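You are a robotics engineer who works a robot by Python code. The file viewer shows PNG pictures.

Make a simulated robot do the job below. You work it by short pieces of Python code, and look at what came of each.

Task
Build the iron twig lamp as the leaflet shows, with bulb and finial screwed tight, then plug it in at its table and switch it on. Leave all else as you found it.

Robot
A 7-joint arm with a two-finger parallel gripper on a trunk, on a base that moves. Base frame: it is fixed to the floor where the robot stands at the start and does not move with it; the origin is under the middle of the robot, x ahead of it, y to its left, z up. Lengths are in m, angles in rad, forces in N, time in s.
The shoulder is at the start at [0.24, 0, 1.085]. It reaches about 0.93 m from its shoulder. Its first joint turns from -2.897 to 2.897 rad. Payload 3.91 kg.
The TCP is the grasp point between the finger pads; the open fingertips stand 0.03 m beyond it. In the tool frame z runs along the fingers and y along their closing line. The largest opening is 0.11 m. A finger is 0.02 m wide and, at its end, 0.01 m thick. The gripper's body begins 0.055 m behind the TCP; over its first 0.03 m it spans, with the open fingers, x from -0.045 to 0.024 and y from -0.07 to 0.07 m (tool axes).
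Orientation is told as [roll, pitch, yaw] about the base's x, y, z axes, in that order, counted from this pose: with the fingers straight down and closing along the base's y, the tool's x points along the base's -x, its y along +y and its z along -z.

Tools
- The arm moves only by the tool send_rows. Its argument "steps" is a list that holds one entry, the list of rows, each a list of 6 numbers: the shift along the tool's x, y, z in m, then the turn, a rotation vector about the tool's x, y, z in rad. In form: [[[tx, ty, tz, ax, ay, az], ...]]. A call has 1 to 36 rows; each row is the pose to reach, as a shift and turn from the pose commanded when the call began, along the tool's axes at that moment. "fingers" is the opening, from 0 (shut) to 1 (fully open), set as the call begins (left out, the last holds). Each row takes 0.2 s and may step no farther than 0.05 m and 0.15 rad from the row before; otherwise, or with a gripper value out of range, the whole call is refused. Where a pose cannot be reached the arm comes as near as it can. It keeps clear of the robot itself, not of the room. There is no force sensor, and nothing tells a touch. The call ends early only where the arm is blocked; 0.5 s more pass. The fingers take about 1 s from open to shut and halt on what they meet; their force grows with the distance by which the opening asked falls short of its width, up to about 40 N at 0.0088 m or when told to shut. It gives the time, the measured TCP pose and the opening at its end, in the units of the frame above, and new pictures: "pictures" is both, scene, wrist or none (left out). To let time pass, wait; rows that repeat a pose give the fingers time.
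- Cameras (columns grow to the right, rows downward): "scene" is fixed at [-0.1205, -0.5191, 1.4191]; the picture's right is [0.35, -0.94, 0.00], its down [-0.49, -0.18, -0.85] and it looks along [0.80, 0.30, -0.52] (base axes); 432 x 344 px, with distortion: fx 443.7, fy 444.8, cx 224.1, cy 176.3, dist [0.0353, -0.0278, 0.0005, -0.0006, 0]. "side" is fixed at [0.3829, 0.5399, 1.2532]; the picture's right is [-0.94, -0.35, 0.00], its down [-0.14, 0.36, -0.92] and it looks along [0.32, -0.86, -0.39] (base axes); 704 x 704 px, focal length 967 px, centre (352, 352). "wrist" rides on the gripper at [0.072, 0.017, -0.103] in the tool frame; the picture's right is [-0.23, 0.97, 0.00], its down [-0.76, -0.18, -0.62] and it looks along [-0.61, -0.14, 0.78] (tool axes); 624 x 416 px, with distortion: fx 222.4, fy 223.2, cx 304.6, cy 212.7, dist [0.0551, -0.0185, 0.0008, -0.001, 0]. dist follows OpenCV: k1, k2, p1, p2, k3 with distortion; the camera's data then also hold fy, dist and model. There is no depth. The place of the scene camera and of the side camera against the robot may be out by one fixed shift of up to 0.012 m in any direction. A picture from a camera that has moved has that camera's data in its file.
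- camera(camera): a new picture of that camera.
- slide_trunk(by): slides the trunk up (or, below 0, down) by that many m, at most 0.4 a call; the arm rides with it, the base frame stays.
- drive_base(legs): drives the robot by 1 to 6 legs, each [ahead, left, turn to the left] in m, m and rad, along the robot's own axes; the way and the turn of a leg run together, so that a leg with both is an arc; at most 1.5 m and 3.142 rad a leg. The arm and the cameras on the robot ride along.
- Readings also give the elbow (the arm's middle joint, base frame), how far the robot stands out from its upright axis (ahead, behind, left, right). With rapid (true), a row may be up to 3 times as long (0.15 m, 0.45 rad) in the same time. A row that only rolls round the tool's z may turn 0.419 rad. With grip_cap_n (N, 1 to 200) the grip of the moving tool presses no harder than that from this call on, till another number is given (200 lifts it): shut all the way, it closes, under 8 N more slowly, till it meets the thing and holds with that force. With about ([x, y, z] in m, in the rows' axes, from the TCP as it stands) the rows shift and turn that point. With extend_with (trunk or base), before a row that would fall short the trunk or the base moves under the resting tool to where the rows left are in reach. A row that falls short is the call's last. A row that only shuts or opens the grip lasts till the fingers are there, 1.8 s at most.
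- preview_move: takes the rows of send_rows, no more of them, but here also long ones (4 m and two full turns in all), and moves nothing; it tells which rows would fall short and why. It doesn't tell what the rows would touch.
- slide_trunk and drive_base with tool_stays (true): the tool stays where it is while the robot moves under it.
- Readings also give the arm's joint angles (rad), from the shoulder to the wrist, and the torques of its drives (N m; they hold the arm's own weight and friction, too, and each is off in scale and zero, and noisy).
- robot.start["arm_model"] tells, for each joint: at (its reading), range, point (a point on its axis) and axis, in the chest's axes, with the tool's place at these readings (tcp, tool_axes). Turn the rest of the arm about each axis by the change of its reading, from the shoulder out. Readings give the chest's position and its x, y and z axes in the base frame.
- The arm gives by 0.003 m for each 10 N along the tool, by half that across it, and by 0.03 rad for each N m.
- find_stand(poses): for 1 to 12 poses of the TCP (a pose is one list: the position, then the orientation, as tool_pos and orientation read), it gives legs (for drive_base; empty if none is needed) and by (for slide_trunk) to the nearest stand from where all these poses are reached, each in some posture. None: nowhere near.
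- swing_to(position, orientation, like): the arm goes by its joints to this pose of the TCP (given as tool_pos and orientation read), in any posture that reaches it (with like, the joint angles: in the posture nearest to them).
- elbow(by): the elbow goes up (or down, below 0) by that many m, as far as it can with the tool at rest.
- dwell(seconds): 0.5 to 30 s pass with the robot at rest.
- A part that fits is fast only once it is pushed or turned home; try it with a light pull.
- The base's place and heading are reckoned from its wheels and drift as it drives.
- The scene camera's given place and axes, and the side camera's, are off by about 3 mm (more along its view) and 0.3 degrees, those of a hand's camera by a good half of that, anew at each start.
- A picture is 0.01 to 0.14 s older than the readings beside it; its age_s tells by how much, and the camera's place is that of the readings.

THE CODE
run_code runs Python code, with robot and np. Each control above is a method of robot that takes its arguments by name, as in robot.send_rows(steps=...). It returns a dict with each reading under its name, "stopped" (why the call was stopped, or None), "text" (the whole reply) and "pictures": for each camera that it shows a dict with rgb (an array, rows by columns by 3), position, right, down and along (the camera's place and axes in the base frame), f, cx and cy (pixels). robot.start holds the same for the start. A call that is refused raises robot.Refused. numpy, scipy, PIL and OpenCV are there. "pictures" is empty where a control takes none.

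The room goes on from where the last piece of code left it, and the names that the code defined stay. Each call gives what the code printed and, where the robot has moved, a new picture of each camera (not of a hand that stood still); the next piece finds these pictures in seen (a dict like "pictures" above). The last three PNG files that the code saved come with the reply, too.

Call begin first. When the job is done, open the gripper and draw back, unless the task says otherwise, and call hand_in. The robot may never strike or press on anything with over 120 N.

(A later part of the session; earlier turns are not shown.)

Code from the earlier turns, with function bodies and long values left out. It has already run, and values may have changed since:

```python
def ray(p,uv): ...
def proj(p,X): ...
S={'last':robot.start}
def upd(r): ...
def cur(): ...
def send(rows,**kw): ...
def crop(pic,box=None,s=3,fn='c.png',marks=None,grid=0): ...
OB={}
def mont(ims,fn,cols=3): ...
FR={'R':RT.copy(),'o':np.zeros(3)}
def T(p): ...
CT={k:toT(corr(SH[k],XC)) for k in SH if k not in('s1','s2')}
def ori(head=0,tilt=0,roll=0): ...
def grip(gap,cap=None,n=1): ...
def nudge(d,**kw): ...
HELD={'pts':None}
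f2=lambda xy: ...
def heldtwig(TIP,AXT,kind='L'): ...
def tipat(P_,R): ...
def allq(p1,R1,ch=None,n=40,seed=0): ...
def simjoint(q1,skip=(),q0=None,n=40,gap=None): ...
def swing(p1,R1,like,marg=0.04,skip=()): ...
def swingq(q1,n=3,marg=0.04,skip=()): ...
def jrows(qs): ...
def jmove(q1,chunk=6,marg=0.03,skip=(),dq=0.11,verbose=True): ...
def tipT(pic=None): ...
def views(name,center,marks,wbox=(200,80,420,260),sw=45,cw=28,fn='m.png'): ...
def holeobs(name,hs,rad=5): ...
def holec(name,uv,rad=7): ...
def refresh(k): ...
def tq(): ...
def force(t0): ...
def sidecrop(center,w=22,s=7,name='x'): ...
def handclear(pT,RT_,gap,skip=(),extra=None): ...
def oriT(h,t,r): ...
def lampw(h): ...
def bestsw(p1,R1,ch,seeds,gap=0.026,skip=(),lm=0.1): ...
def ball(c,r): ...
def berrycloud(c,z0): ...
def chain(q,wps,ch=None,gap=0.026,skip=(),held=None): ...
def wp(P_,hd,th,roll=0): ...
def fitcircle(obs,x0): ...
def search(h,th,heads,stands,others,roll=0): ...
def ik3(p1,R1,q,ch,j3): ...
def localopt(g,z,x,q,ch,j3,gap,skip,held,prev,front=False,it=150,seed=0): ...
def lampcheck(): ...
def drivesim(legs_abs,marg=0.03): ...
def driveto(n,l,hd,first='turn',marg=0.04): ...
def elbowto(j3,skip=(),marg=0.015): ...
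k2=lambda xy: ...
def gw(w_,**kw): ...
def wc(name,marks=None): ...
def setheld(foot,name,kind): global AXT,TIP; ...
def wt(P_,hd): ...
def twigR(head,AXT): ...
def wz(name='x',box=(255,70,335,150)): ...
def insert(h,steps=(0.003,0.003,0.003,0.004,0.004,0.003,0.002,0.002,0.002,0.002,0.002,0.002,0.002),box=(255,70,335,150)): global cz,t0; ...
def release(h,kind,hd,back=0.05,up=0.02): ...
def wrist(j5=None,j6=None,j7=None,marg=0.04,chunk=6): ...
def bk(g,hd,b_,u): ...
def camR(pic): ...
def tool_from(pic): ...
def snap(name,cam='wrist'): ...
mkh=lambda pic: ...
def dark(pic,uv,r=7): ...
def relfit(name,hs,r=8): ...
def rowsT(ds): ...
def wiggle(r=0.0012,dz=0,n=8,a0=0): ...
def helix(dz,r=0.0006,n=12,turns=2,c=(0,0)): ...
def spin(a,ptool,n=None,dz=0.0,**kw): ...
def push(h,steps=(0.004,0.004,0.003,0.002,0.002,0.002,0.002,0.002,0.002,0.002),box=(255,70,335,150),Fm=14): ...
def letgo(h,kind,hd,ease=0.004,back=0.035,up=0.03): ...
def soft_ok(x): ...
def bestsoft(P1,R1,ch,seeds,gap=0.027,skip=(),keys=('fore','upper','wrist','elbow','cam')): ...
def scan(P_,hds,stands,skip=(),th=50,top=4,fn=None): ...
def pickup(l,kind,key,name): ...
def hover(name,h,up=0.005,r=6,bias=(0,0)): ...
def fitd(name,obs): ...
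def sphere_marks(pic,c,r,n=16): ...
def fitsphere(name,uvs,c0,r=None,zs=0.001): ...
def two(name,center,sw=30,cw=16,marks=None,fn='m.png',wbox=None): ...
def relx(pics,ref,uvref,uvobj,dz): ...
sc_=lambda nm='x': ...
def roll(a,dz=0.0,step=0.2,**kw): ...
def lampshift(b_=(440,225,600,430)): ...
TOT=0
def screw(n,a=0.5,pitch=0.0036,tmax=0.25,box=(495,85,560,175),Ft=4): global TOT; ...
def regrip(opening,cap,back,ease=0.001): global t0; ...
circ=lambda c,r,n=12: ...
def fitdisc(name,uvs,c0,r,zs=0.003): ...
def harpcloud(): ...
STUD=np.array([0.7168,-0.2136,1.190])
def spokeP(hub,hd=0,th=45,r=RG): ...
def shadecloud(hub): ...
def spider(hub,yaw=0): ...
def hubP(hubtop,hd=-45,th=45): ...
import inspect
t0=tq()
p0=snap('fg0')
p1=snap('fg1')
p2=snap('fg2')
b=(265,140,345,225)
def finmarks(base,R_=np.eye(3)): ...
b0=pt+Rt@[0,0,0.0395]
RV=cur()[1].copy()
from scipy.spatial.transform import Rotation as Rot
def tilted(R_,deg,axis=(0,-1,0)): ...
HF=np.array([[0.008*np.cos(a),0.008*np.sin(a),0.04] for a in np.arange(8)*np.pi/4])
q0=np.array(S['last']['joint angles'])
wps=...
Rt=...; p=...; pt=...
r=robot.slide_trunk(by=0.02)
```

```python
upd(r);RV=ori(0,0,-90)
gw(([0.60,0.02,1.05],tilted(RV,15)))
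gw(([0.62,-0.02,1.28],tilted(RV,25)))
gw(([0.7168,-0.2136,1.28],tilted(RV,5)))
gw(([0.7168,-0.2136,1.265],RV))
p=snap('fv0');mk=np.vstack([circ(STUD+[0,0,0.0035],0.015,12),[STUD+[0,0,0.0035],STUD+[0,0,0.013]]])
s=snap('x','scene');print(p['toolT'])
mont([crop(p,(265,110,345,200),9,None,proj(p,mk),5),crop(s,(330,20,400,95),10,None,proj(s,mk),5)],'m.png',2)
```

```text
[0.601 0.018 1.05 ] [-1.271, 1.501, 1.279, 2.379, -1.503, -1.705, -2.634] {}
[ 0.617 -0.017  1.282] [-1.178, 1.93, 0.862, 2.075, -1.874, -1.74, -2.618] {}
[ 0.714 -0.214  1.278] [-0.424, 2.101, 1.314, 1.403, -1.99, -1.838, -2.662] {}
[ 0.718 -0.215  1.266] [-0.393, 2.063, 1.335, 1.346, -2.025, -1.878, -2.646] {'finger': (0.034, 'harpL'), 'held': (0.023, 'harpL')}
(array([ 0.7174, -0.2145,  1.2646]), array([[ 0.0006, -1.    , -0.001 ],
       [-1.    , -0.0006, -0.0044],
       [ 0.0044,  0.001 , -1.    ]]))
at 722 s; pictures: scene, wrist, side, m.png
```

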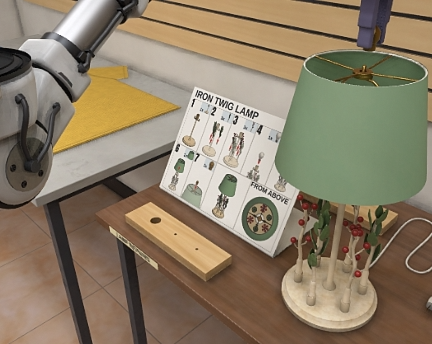

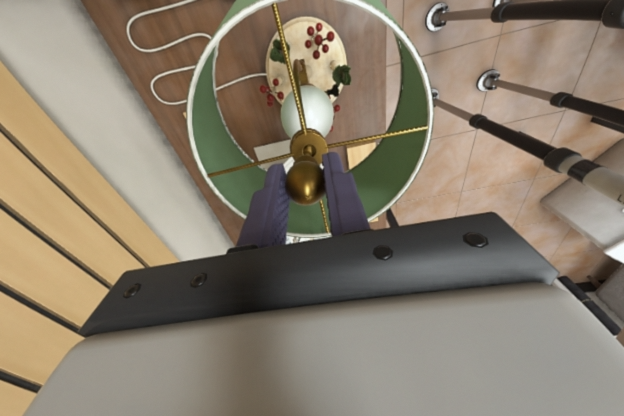

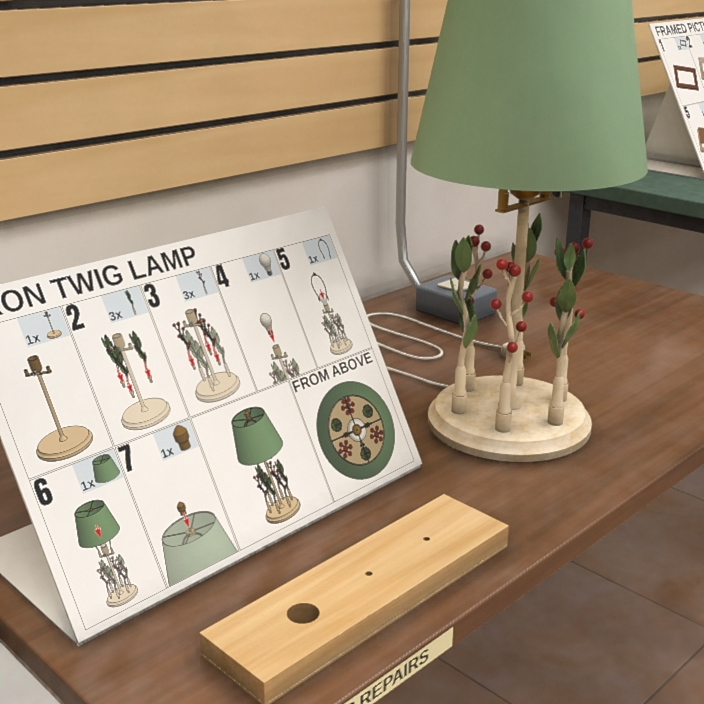

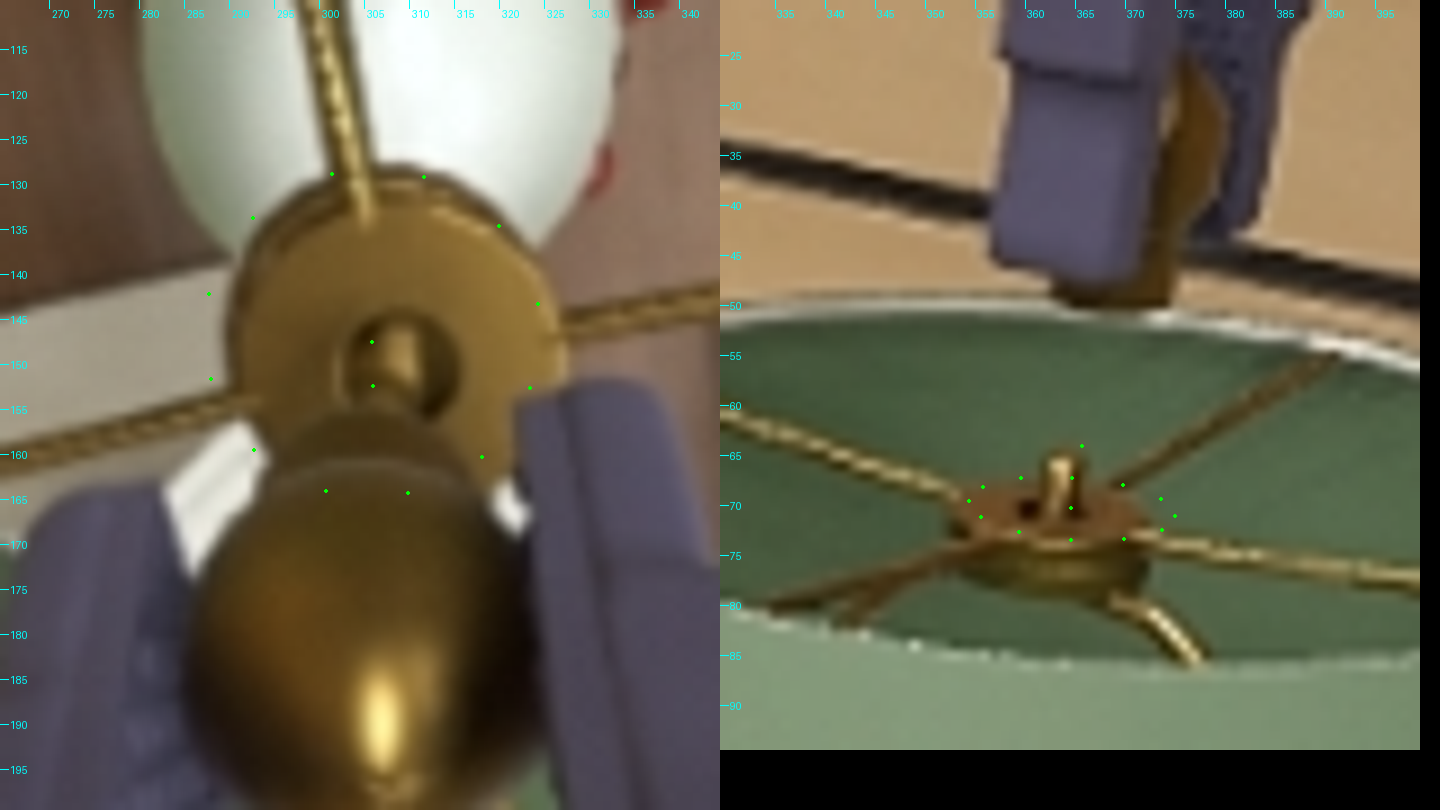

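```python
def rollviews(name,n=4,box=(283,122,333,172),s=9,back=True):
    ims=[]
    for k in range(n):
        if k: r=roll(np.pi/2,step=0.3)
        p=snap('%s%d'%(name,k));print(S['last']['joint angles'],np.round(p['toolT'][0],4),np.round(p['toolT'][1][:,2],4))
        ims.append(crop(p,box,s,None,None,5))
    if back:
        roll(-np.pi/2*(n-1),step=0.3);snap(name+'b')
    mont(ims,'m.png',n)
rollviews('fw')
```

```text
[-0.393, 2.063, 1.335, 1.346, -2.025, -1.878, -2.646] [ 0.7174 -0.2145  1.2646] [-0.001  -0.0044 -1.    ]
[-0.342, 1.927, 1.176, 1.342, -1.864, -2.012, -1.126] [ 0.718  -0.2137  1.2657] [-0.002  -0.0044 -1.    ]
[-0.347, 1.944, 1.197, 1.34, -1.885, -1.997, 0.454] [ 0.7172 -0.2142  1.2655] [-0.0042 -0.002  -1.    ]
[-0.339, 1.934, 1.185, 1.335, -1.869, -2.012, 2.019] [ 0.7179 -0.2156  1.2655] [-0.0043  0.0015 -1.    ]
at 731 s; pictures: scene, wrist, side, m.png
```

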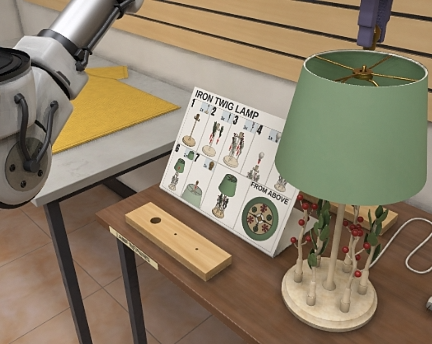

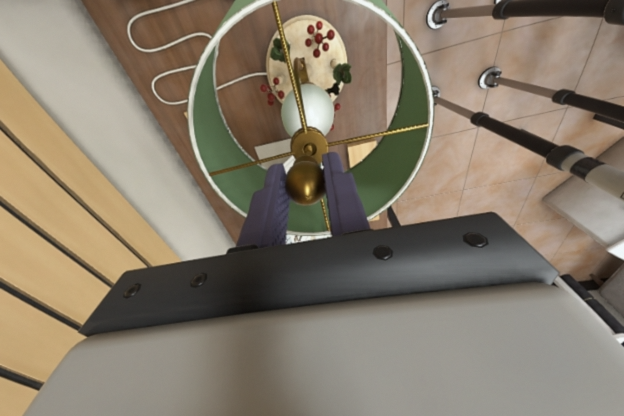

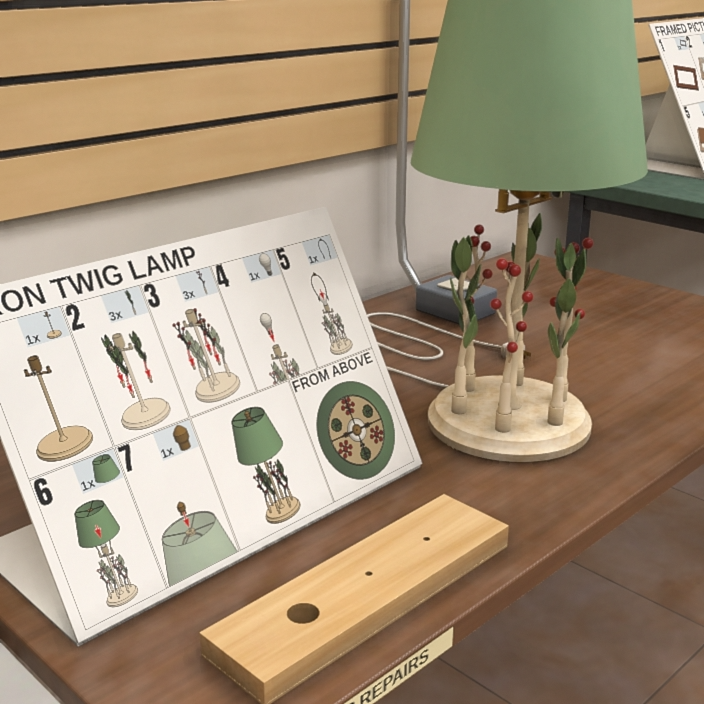

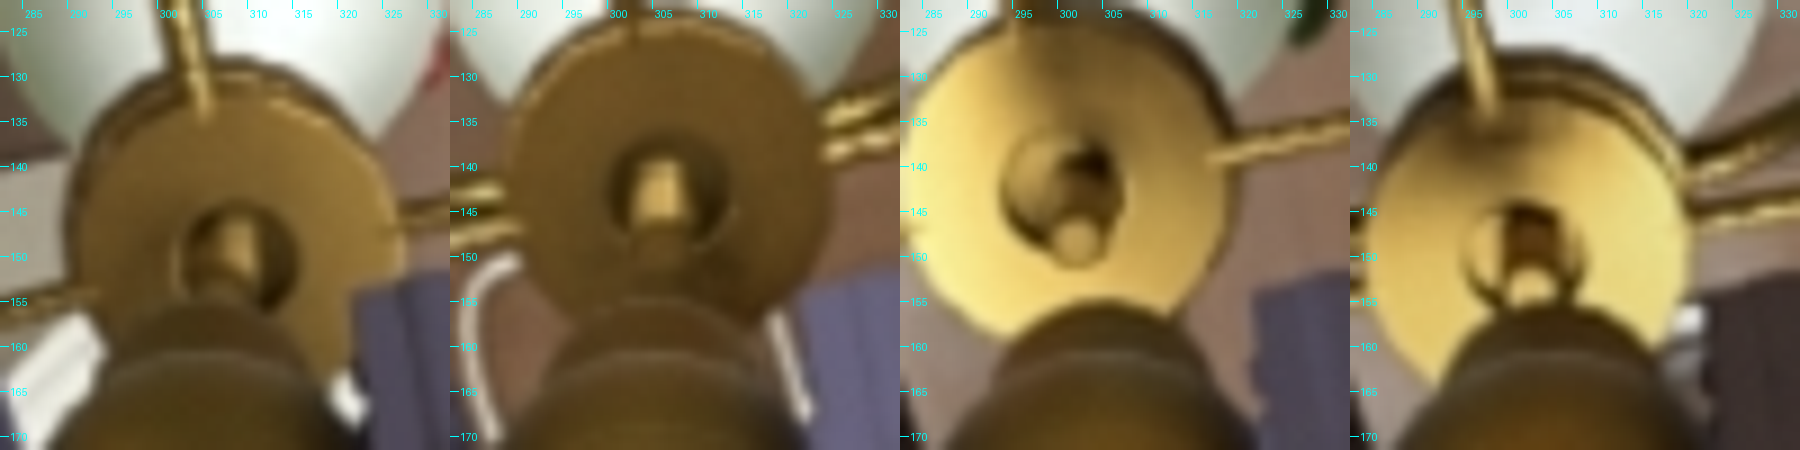

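```python
def intool(p,uv,d):
    pt,Rt=p['toolT'];o,dr=ray(p,uv);o=Rt.T@(o-pt);dr=Rt.T@dr;return o+dr*(d-o[2])/dr[2]
p=CT['fw0'];pt,Rt=p['toolT']
ds=np.arange(0.03,0.1,0.0001);uv=np.array([proj(p,pt+Rt@[0,0,d]) for d in ds]);k=np.argmin(abs(uv[:,1]-151.3));dS=ds[k];print(dS,uv[k])
offs=[]
for nm,uv_ in(('fw0',(308.1,153.7)),('fw1',(305.9,149.0)),('fw2',(302.2,148.4)),('fw3',(302.3,154.0))):
    x=intool(CT[nm],uv_,dS);o=CT[nm]['toolT'][1]@np.r_[x[:2],0];offs.append(o);print(nm,np.round(x*1e3,1),np.round(o*1e3,1))
o=np.mean(offs,0);o[2]=-0.004
nudge(o);p=snap('fx')
pt,Rt=p['toolT'];crop(p,(283,122,333,172),14,'c.png',proj(p,np.array([pt+Rt@[0,0,dS-0.004],pt+Rt@[0,0,dS+0.0055]])),5)
```

```text
0.06139999999999981 [304.8406 151.3074]
fw0 [-2.4  2.  61.4] [-2.   2.4 -0. ]
fw1 [ 1.6  1.2 61.4] [-1.6  1.2 -0. ]
fw2 [ 2.7 -1.4 61.4] [-1.4  2.7  0. ]
fw3 [-1.7 -2.4 61.4] [-1.7  2.4  0. ]
at 732 s; pictures: scene, wrist, side, c.png
```

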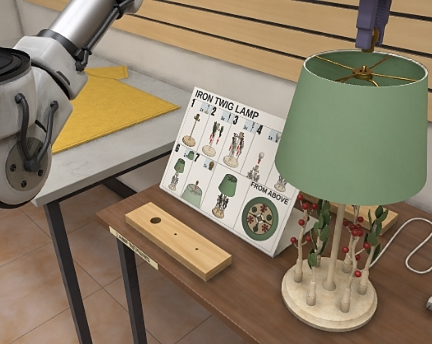

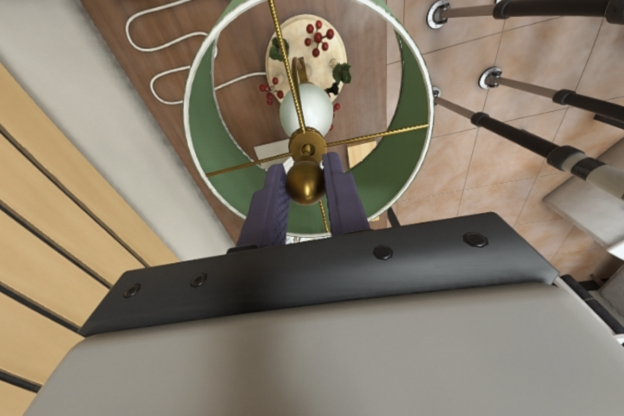

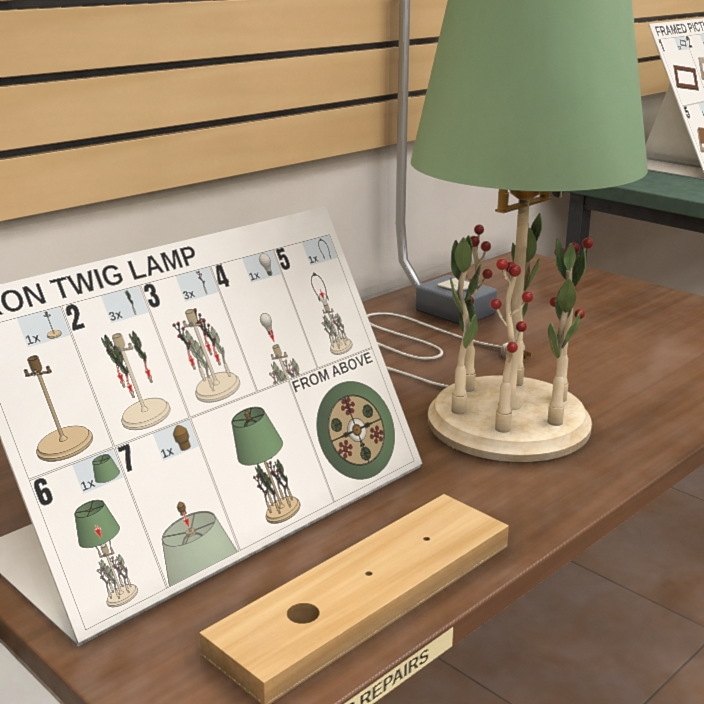

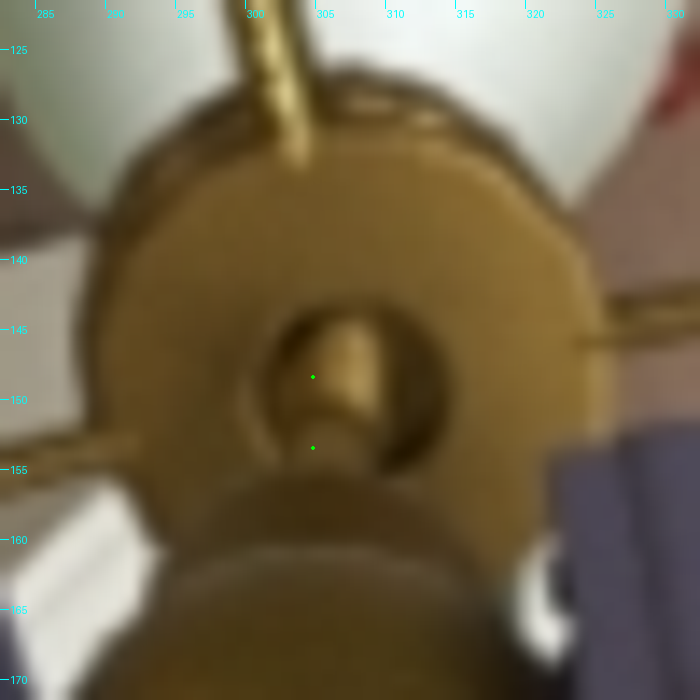

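```python
nudge([-0.0011,0,-0.013],step=0.007);robot.dwell(seconds=0.5)
ims=[];p=snap('fx1');ims.append(crop(p,(280,130,330,180),7,None,None,5));sc=[crop(snap('x','scene'),(345,40,385,80),8.75,None)]
t0=tq();z0=T(cur()[0])[2];print(z0)
for i in range(4):
    r=nudge([0,0,-0.003]);F=force(t0)[0];print(np.round(T(r['tool_pos']),4),F,r['finger_gap'])
    ims.append(crop(snap('fx2'),(280,130,330,180),7,None,None,5));sc.append(crop(snap('x','scene'),(345,40,385,80),8.75,None))
    if F[2]>3.5:break
mont(ims+sc,'m.png',len(ims))
```

```text
1.249400194292481
[ 0.7171 -0.2119  1.2469] [ 0.3 -0.3  1. ] 0.0238
[ 0.7174 -0.2124  1.2434] [ 0.7 -0.6 -0.2] 0.0238
[ 0.7171 -0.2124  1.2405] [ 0.7 -0.7  0.9] 0.0238
[ 0.7168 -0.2119  1.2378] [ 1.  -1.7  0.6] 0.0238
at 735 s; pictures: scene, wrist, side, m.png
```

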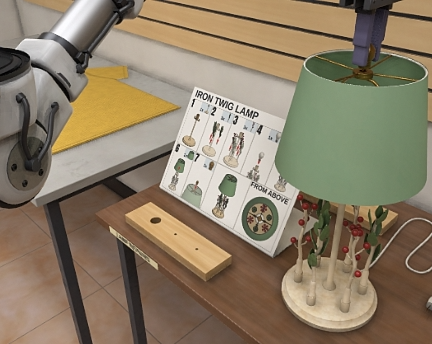

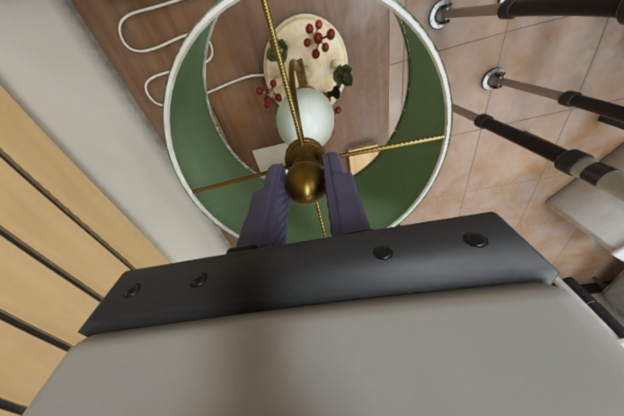

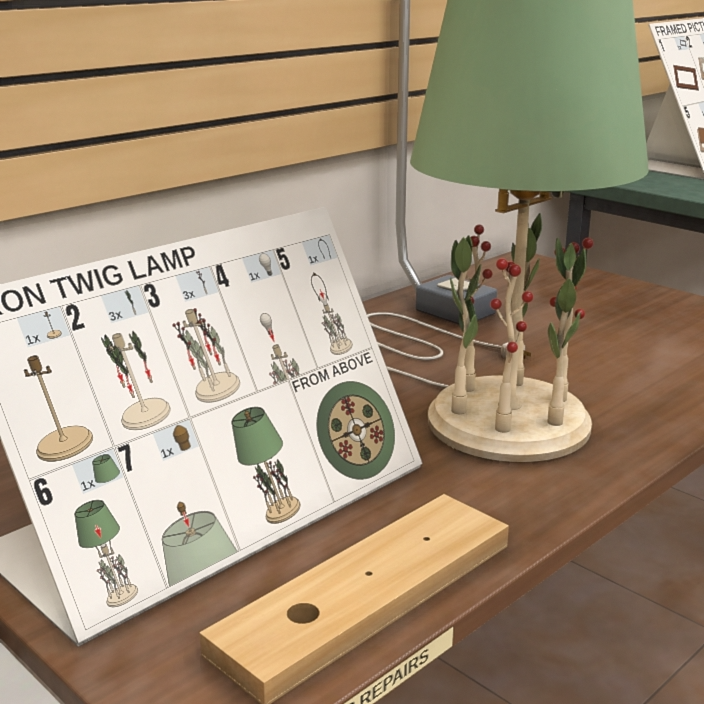

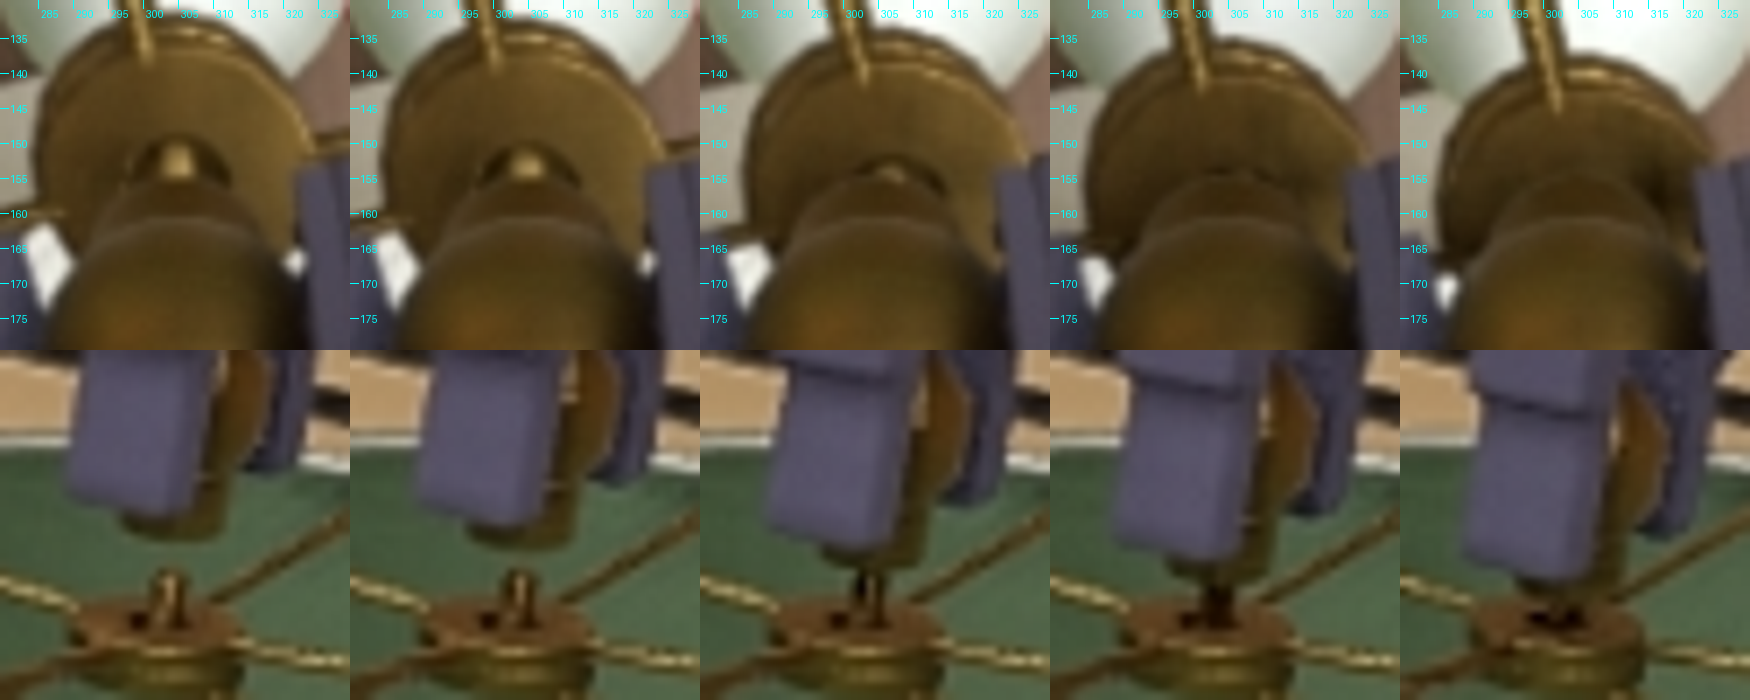

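```python
ims=[];sc=[]
for i in range(5):
    r=nudge([0,0,-0.0015]);F=force(t0)[0];print(np.round(T(r['tool_pos']),4),F,r['finger_gap'])
    ims.append(crop(snap('fx3'),(280,130,330,210),6,None,None,5));sc.append(crop(snap('x','scene'),(345,40,385,80),7.5,None))
    if F[2]>3.5:break
mont(ims+sc,'m.png',len(ims))
```

```text
[ 0.7175 -0.213   1.2372] [ 0.5 -0.1  0.4] 0.0238
[ 0.7172 -0.2133  1.2371] [ 0.4 -0.7  5.7] 0.0238
at 737 s; pictures: scene, wrist, side, m.png
```

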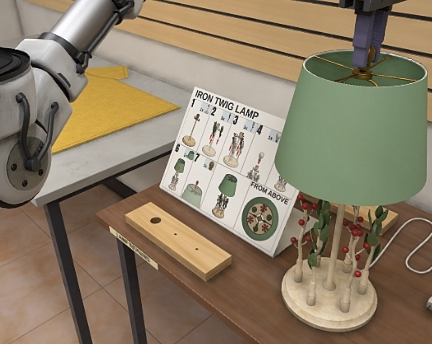

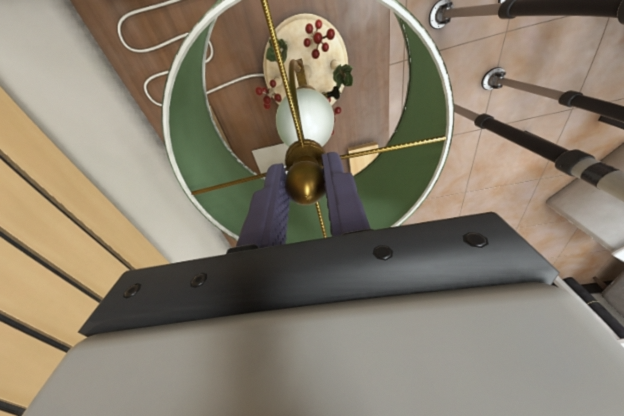

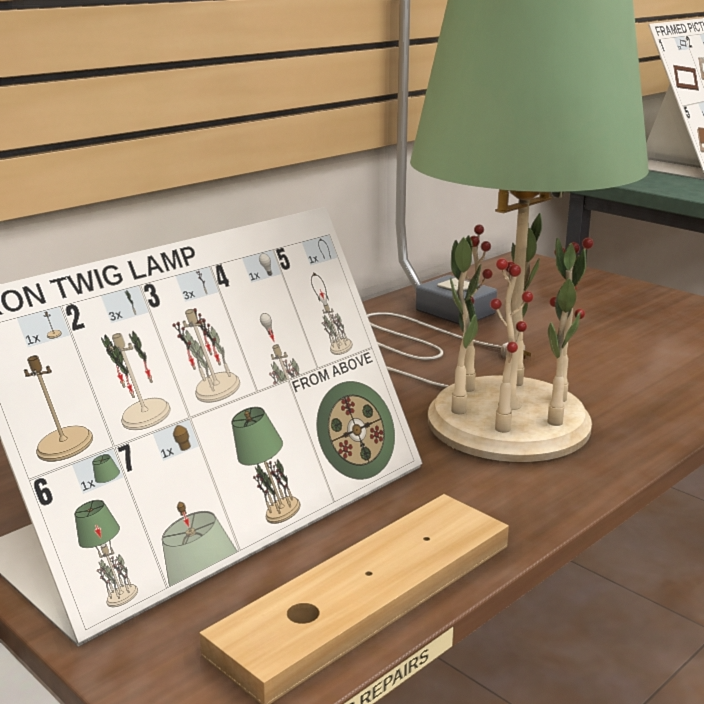

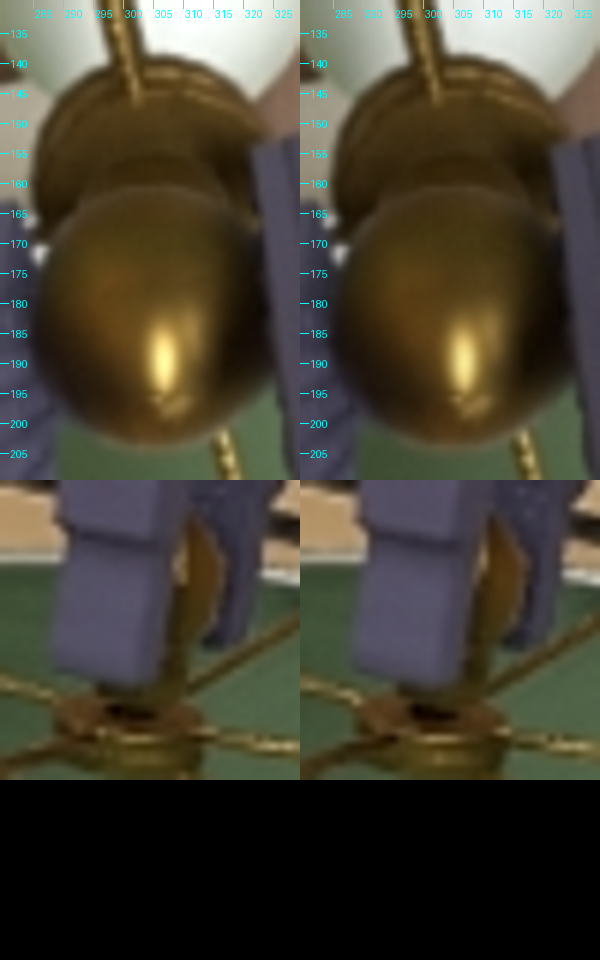

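```python
def screwF(n,a=0.5,pitch=0.002,tmax=0.2,Ft=3):
    global TOT
    ims=[]
    for i in range(n):
        q=S['last']['joint angles']
        if q[6]+a>2.75: print('wrist at its end');break
        F=force(t0)[0];dz=pitch*a/(2*np.pi)+float(np.clip((Ft-F[2])*0.00012,-0.0005,0.0003))
        r=roll(a,dz);TOT+=a;F,Mo=force(t0);ims.append(crop(snap('x','scene'),(340,45,390,90),6,None));snap('x','side');ls=lampshift()
        print(round(TOT,2),'j7',r['joint angles'][6],'p',np.round(T(r['tool_pos']),4),'F',F,'t7',round(tq()[6]-t0[6],3),'gap',r['finger_gap'],'lamp',ls)
        if r['stopped'] or abs(tq()[6]-t0[6])>tmax or max(map(abs,ls[:2]))>1.5: print('stop');break
    mont(ims,'m.png',6)
snap('x','side');REFS=CT['x']['rgb'].copy();TOT=0
screwF(10)
```

```text
0.5 j7 -2.18 p [ 0.7176 -0.2131  1.2371] F [ 0.5 -1.1  2.7] t7 0.05 gap 0.0238 lamp [-0.0, -0.0, -0.0, 0.1]
1.0 j7 -1.702 p [ 0.7176 -0.2126  1.237 ] F [ 0.9 -0.8  5.2] t7 -0.03 gap 0.0238 lamp [-0.0, -0.0, -0.0, -0.0]
1.5 j7 -1.215 p [ 0.7163 -0.2127  1.2356] F [ 2.4 -1.3  5.4] t7 0.02 gap 0.0238 lamp [-0.0, -0.0, -0.0, 0.0]
2.0 j7 -0.709 p [ 0.7167 -0.2124  1.2354] F [ 1.9 -0.7  5.4] t7 0.06 gap 0.0238 lamp [-0.0, 0.0, -0.0, 0.0]
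2.5 j7 -0.204 p [ 0.7165 -0.2127  1.2365] F [ 2.  -0.4  3.7] t7 0.0 gap 0.0238 lamp [-0.0, -0.0, -0.0, 0.0]
3.0 j7 0.288 p [ 0.7161 -0.2125  1.2365] F [ 3.1 -0.5  3.2] t7 -0.07 gap 0.0238 lamp [-0.0, 0.0, -0.0, 0.0]
3.5 j7 0.789 p [ 0.7167 -0.2126  1.2364] F [ 2.5 -1.3  4.5] t7 0.06 gap 0.0238 lamp [-0.0, -0.0, -0.0, 0.0]
4.0 j7 1.297 p [ 0.7164 -0.2117  1.2357] F [ 2.5 -1.8  4.3] t7 0.07 gap 0.0238 lamp [-0.0, 0.0, -0.0, -0.0]
4.5 j7 1.789 p [ 0.7162 -0.2118  1.2357] F [ 2.2 -0.8  2.9] t7 0.07 gap 0.0238 lamp [-0.0, -0.0, -0.0, 0.0]
5.0 j7 2.295 p [ 0.7161 -0.2121  1.2356] F [ 2.2 -0.8  3.1] t7 0.05 gap 0.0238 lamp [-0.0, -0.0, -0.0, 0.0]
at 747 s; pictures: scene, wrist, side, m.png
```

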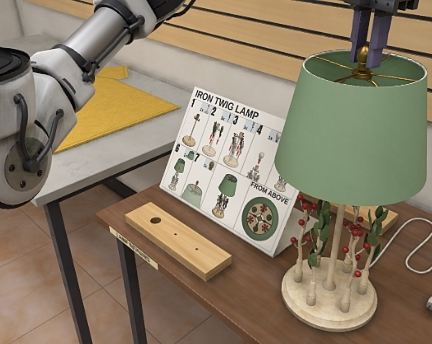

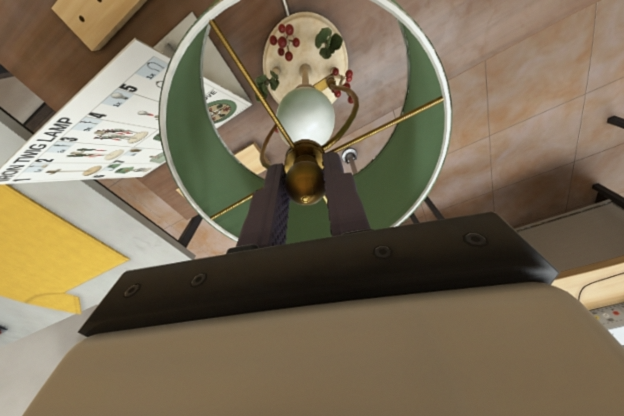

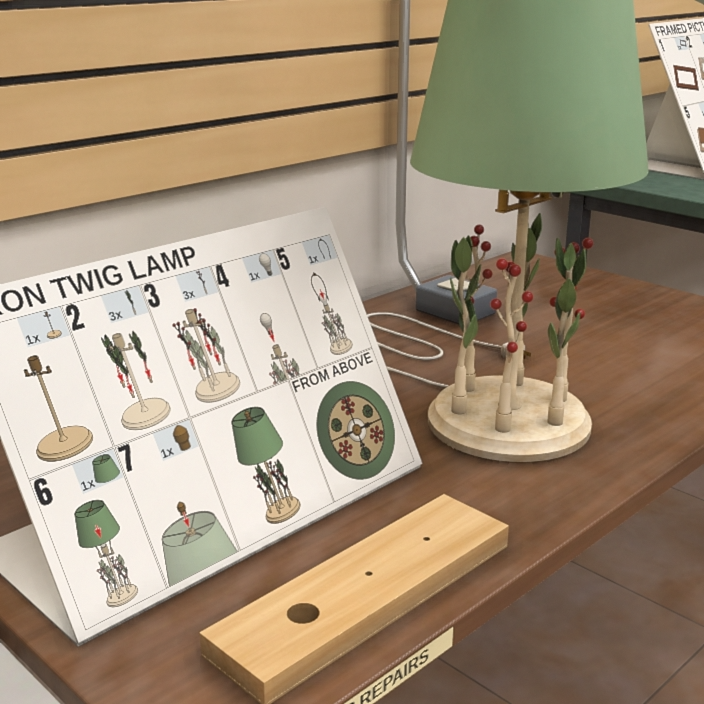

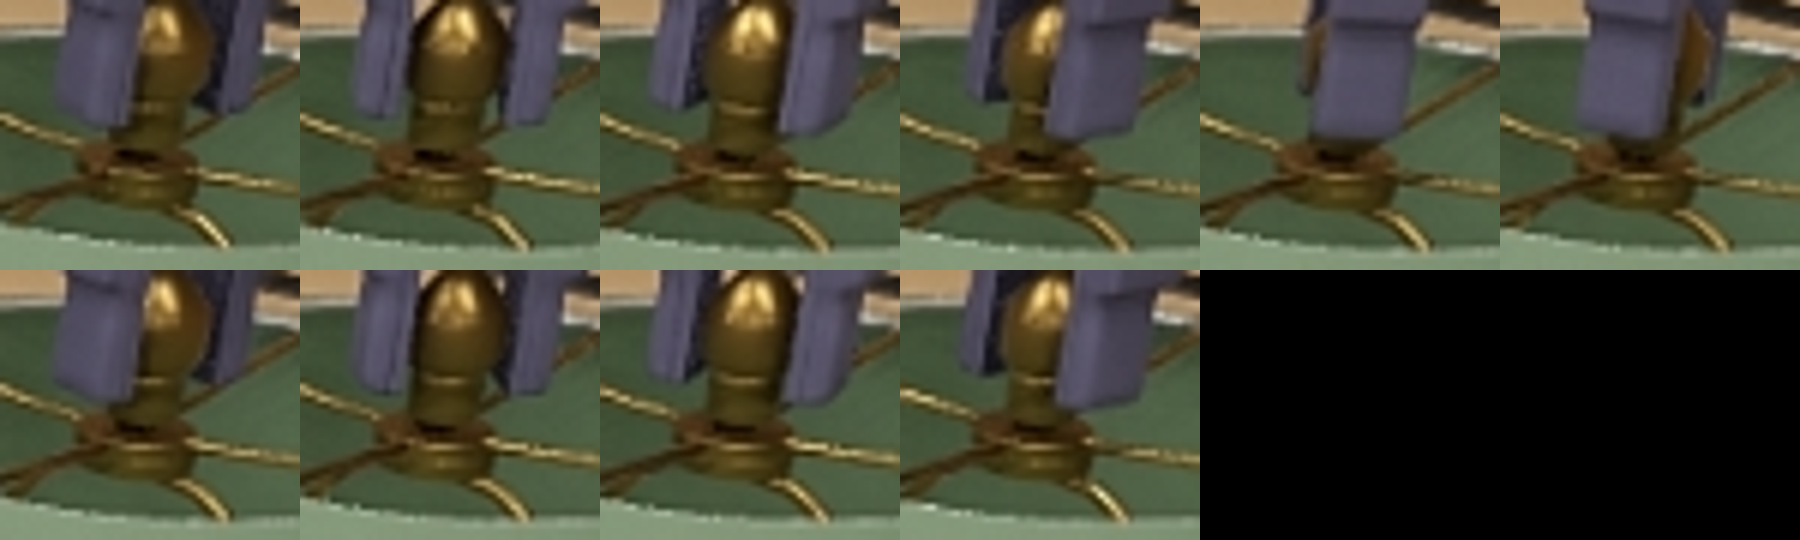

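```python
screwF(1,a=0.4,pitch=0.0016)
regrip(0.036,20,5.25,ease=0.0008)
screwF(11,a=0.475,pitch=0.0016)
```

```text
5.4 j7 2.684 p [ 0.7162 -0.214   1.2352] F [ 3.1 -1.9  6.6] t7 0.05 gap 0.0238 lamp [-0.0, -0.0, -0.1, 0.0]
regripped 0.0238 [-0.426, 2.042, 1.368, 1.421, -2.025, -1.817, -2.512] [ 0.7182 -0.2115  1.236 ] (array([-0.5, -0.5, -0.7]), array([-0.03, -0.06,  0.05]))
5.88 j7 -2.058 p [ 0.7168 -0.2123  1.2355] F [ 0.8 -1.   3. ] t7 -0.02 gap 0.0238 lamp [-0.0, -0.0, -0.0, 0.0]
6.35 j7 -1.604 p [ 0.7163 -0.2125  1.2354] F [ 2.1 -0.8  2.5] t7 0.08 gap 0.0238 lamp [-0.0, -0.0, -0.0, 0.1]
6.82 j7 -1.138 p [ 0.7167 -0.2121  1.2354] F [ 1.4 -1.5  2.7] t7 -0.04 gap 0.0238 lamp [-0.0, -0.0, -0.1, 0.0]
7.3 j7 -0.658 p [ 0.7161 -0.2128  1.2356] F [ 1.7 -1.1  3.3] t7 -0.02 gap 0.0238 lamp [-0.0, -0.0, -0.0, 0.0]
7.77 j7 -0.18 p [ 0.7171 -0.2116  1.236 ] F [ 2.2 -2.1  3.9] t7 -0.04 gap 0.0238 lamp [-0.0, -0.0, -0.1, 0.0]
8.25 j7 0.295 p [ 0.7158 -0.2124  1.2357] F [ 1.5 -2.1  5.5] t7 -0.01 gap 0.0238 lamp [-0.0, -0.0, -0.1, 0.0]
8.72 j7 0.761 p [ 0.7178 -0.213   1.2355] F [ 1.  -2.1  2.8] t7 0.07 gap 0.0238 lamp [-0.0, -0.0, -0.1, -0.0]
9.2 j7 1.243 p [ 0.7174 -0.2134  1.2354] F [ 1.  -0.9  2.3] t7 0.08 gap 0.0238 lamp [-0.0, -0.0, -0.1, -0.0]
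9.67 j7 1.71 p [ 0.7156 -0.2122  1.2351] F [ 1.7 -1.2  2.7] t7 0.04 gap 0.0238 lamp [-0.0, -0.0, -0.1, -0.0]
10.15 j7 2.189 p [ 0.7166 -0.2123  1.2355] F [ 0.3 -1.4  5.1] t7 -0.03 gap 0.0238 lamp [-0.0, -0.0, -0.1, -0.0]
10.62 j7 2.656 p [ 0.7164 -0.211   1.235 ] F [0.7 0.4 2.5] t7 0.1 gap 0.0238 lamp [-0.0, -0.0, -0.1, -0.0]
at 766 s; pictures: scene, wrist, side, m.png
```

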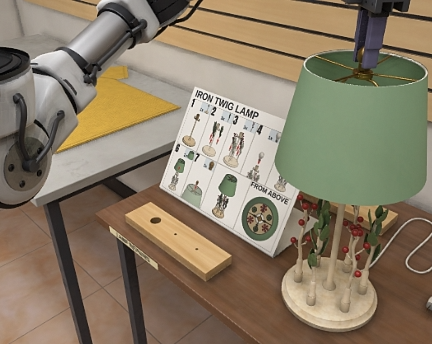

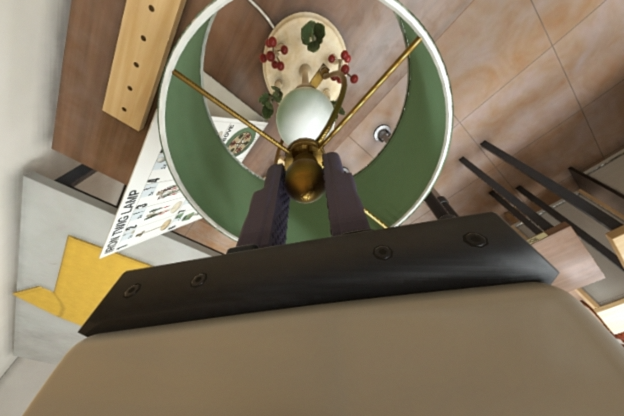

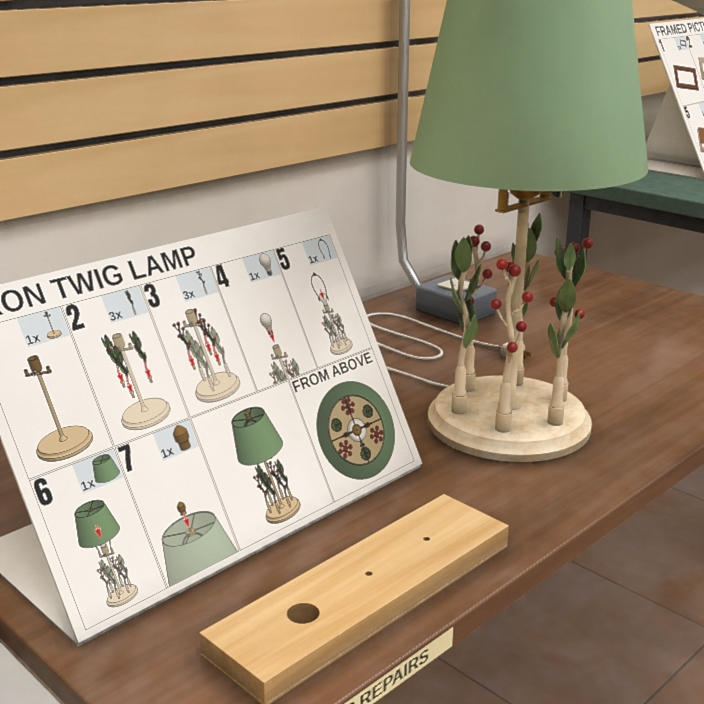

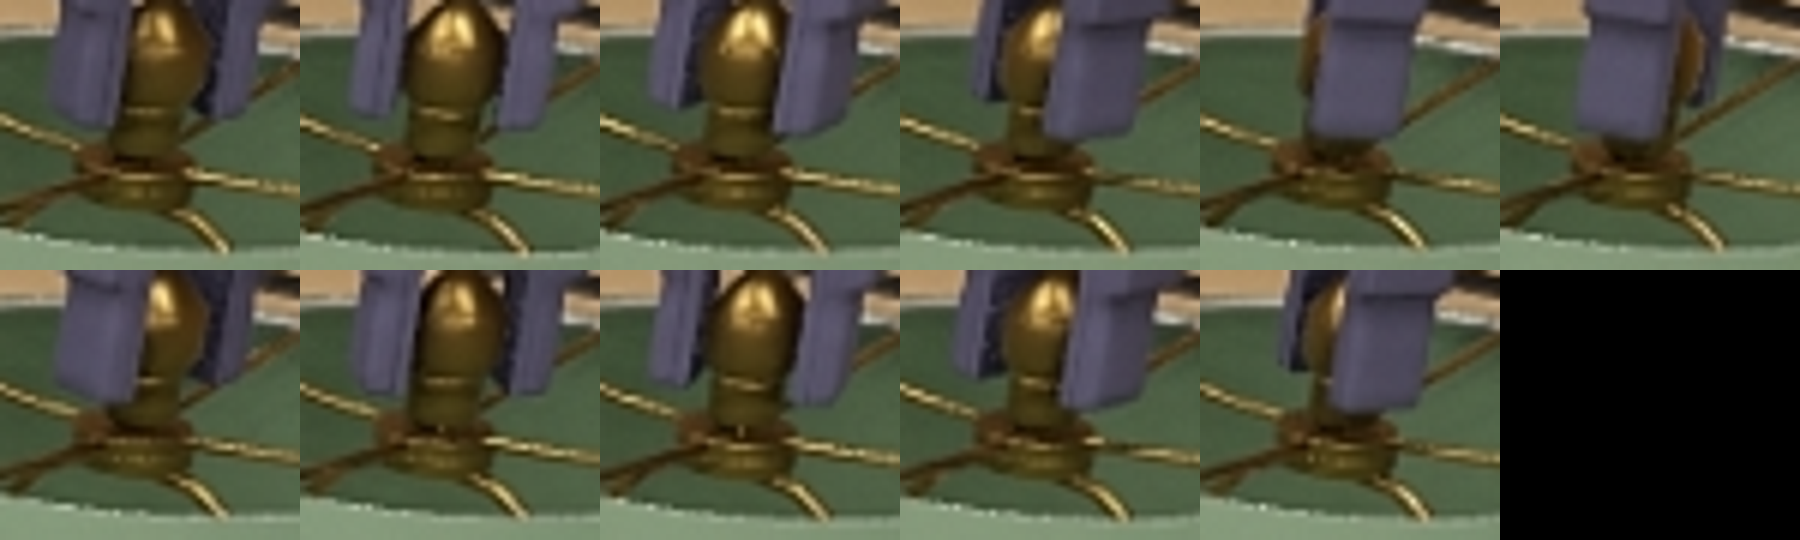

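```python
print(force(t0)[0],T(cur()[0]))
for i in range(3):
    r=nudge([0,0,0.001]);print(np.round(T(r['tool_pos']),4),force(t0)[0])
    if force(t0)[0][2]<-4: break
r=nudge([0,0,-0.001*i]);print(np.round(T(r['tool_pos']),4),force(t0)[0])
```

```text
[0.7 0.4 2.5] [ 0.7164 -0.211   1.235 ]
[ 0.7162 -0.2111  1.235 ] [ 2.5 -0.6  0.6]
[ 0.7168 -0.2112  1.2351] [ 1.7 -0.8 -2.7]
[ 0.7169 -0.2111  1.2351] [ 1.7 -0.6 -2.9]
[ 0.7169 -0.2111  1.235 ] [ 0.9 -0.  -0.5]
at 768 s; pictures: scene, wrist, side
```

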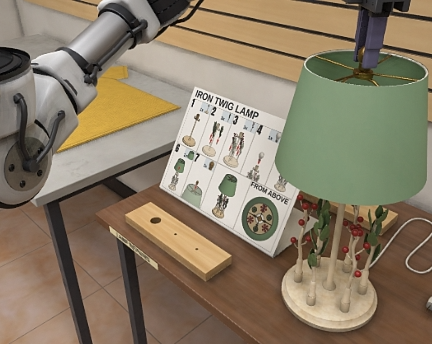

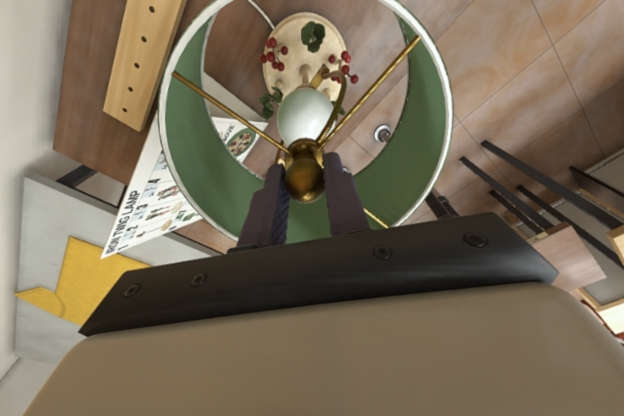

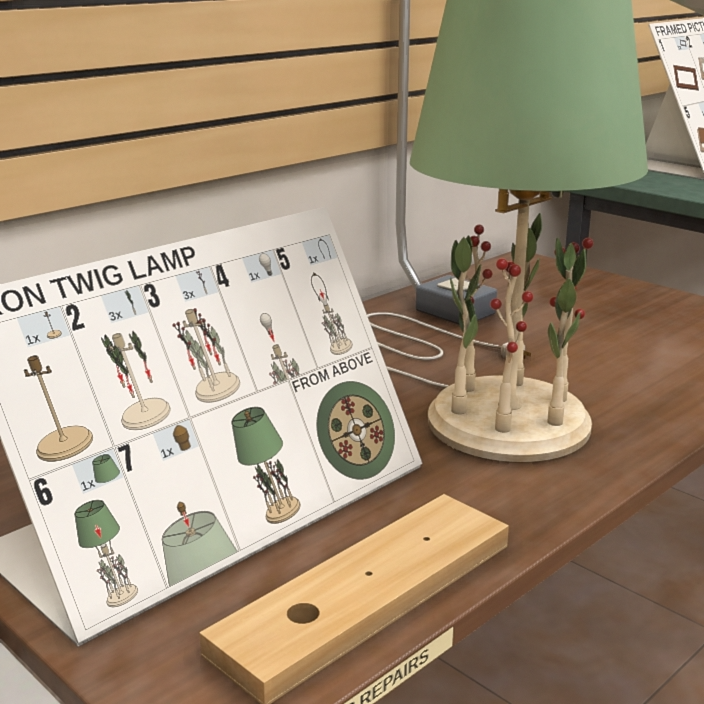

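```python
regrip(0.036,20,5.25,ease=0.0)
screwF(11,a=0.475,pitch=0.001,Ft=2)
```

```text
regripped 0.0238 [-0.433, 2.079, 1.407, 1.421, -2.065, -1.785, -2.515] [ 0.7162 -0.2109  1.2352] (array([-0.8,  1.3,  1. ]), array([-0.16, -0.04, -0.06]))
11.1 j7 -2.066 p [ 0.7159 -0.2109  1.2351] F [ 0.7 -0.1  4.4] t7 -0.05 gap 0.0238 lamp [-0.0, -0.0, -0.1, 0.0]
11.57 j7 -1.618 p [ 0.7171 -0.212   1.2353] F [1.3 2.  2.3] t7 -0.06 gap 0.0238 lamp [-0.0, -0.0, -0.0, -0.0]
12.05 j7 -1.157 p [ 0.7172 -0.2121  1.2353] F [1.6 1.  1.6] t7 -0.11 gap 0.0238 lamp [-0.0, -0.0, -0.1, 0.0]
12.52 j7 -0.691 p [ 0.717  -0.2121  1.2353] F [2.4 0.4 1.7] t7 -0.1 gap 0.0238 lamp [-0.0, -0.0, -0.1, 0.0]
13.0 j7 -0.211 p [ 0.7167 -0.2112  1.2355] F [1.9 1.1 3.2] t7 -0.1 gap 0.0238 lamp [-0.0, -0.0, -0.1, 0.0]
13.47 j7 0.271 p [ 0.7167 -0.2116  1.2353] F [ 1.8 -0.2  4.3] t7 -0.07 gap 0.0238 lamp [-0.0, -0.0, -0.1, 0.0]
13.95 j7 0.744 p [ 0.7179 -0.2107  1.2339] F [ 1.9 -0.   1.9] t7 -0.01 gap 0.0238 lamp [-0.0, -0.0, -0.1, -0.0]
14.42 j7 1.213 p [ 0.7166 -0.2129  1.2351] F [ 2.3  0.7 -1.1] t7 -0.08 gap 0.0238 lamp [-0.0, -0.0, -0.0, -0.0]
14.9 j7 1.681 p [ 0.716  -0.2131  1.2352] F [ 2.   0.8 -1.6] t7 -0.05 gap 0.0238 lamp [-0.0, -0.0, -0.1, -0.0]
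15.37 j7 2.157 p [ 0.717  -0.2132  1.2352] F [2.7 0.7 4.3] t7 -0.15 gap 0.0238 lamp [-0.0, -0.0, -0.1, -0.0]
15.85 j7 2.639 p [ 0.7173 -0.2129  1.2351] F [1.3 1.  0.8] t7 -0.01 gap 0.0238 lamp [-0.0, -0.0, -0.1, 0.0]
at 788 s; pictures: scene, wrist, side, m.png
```

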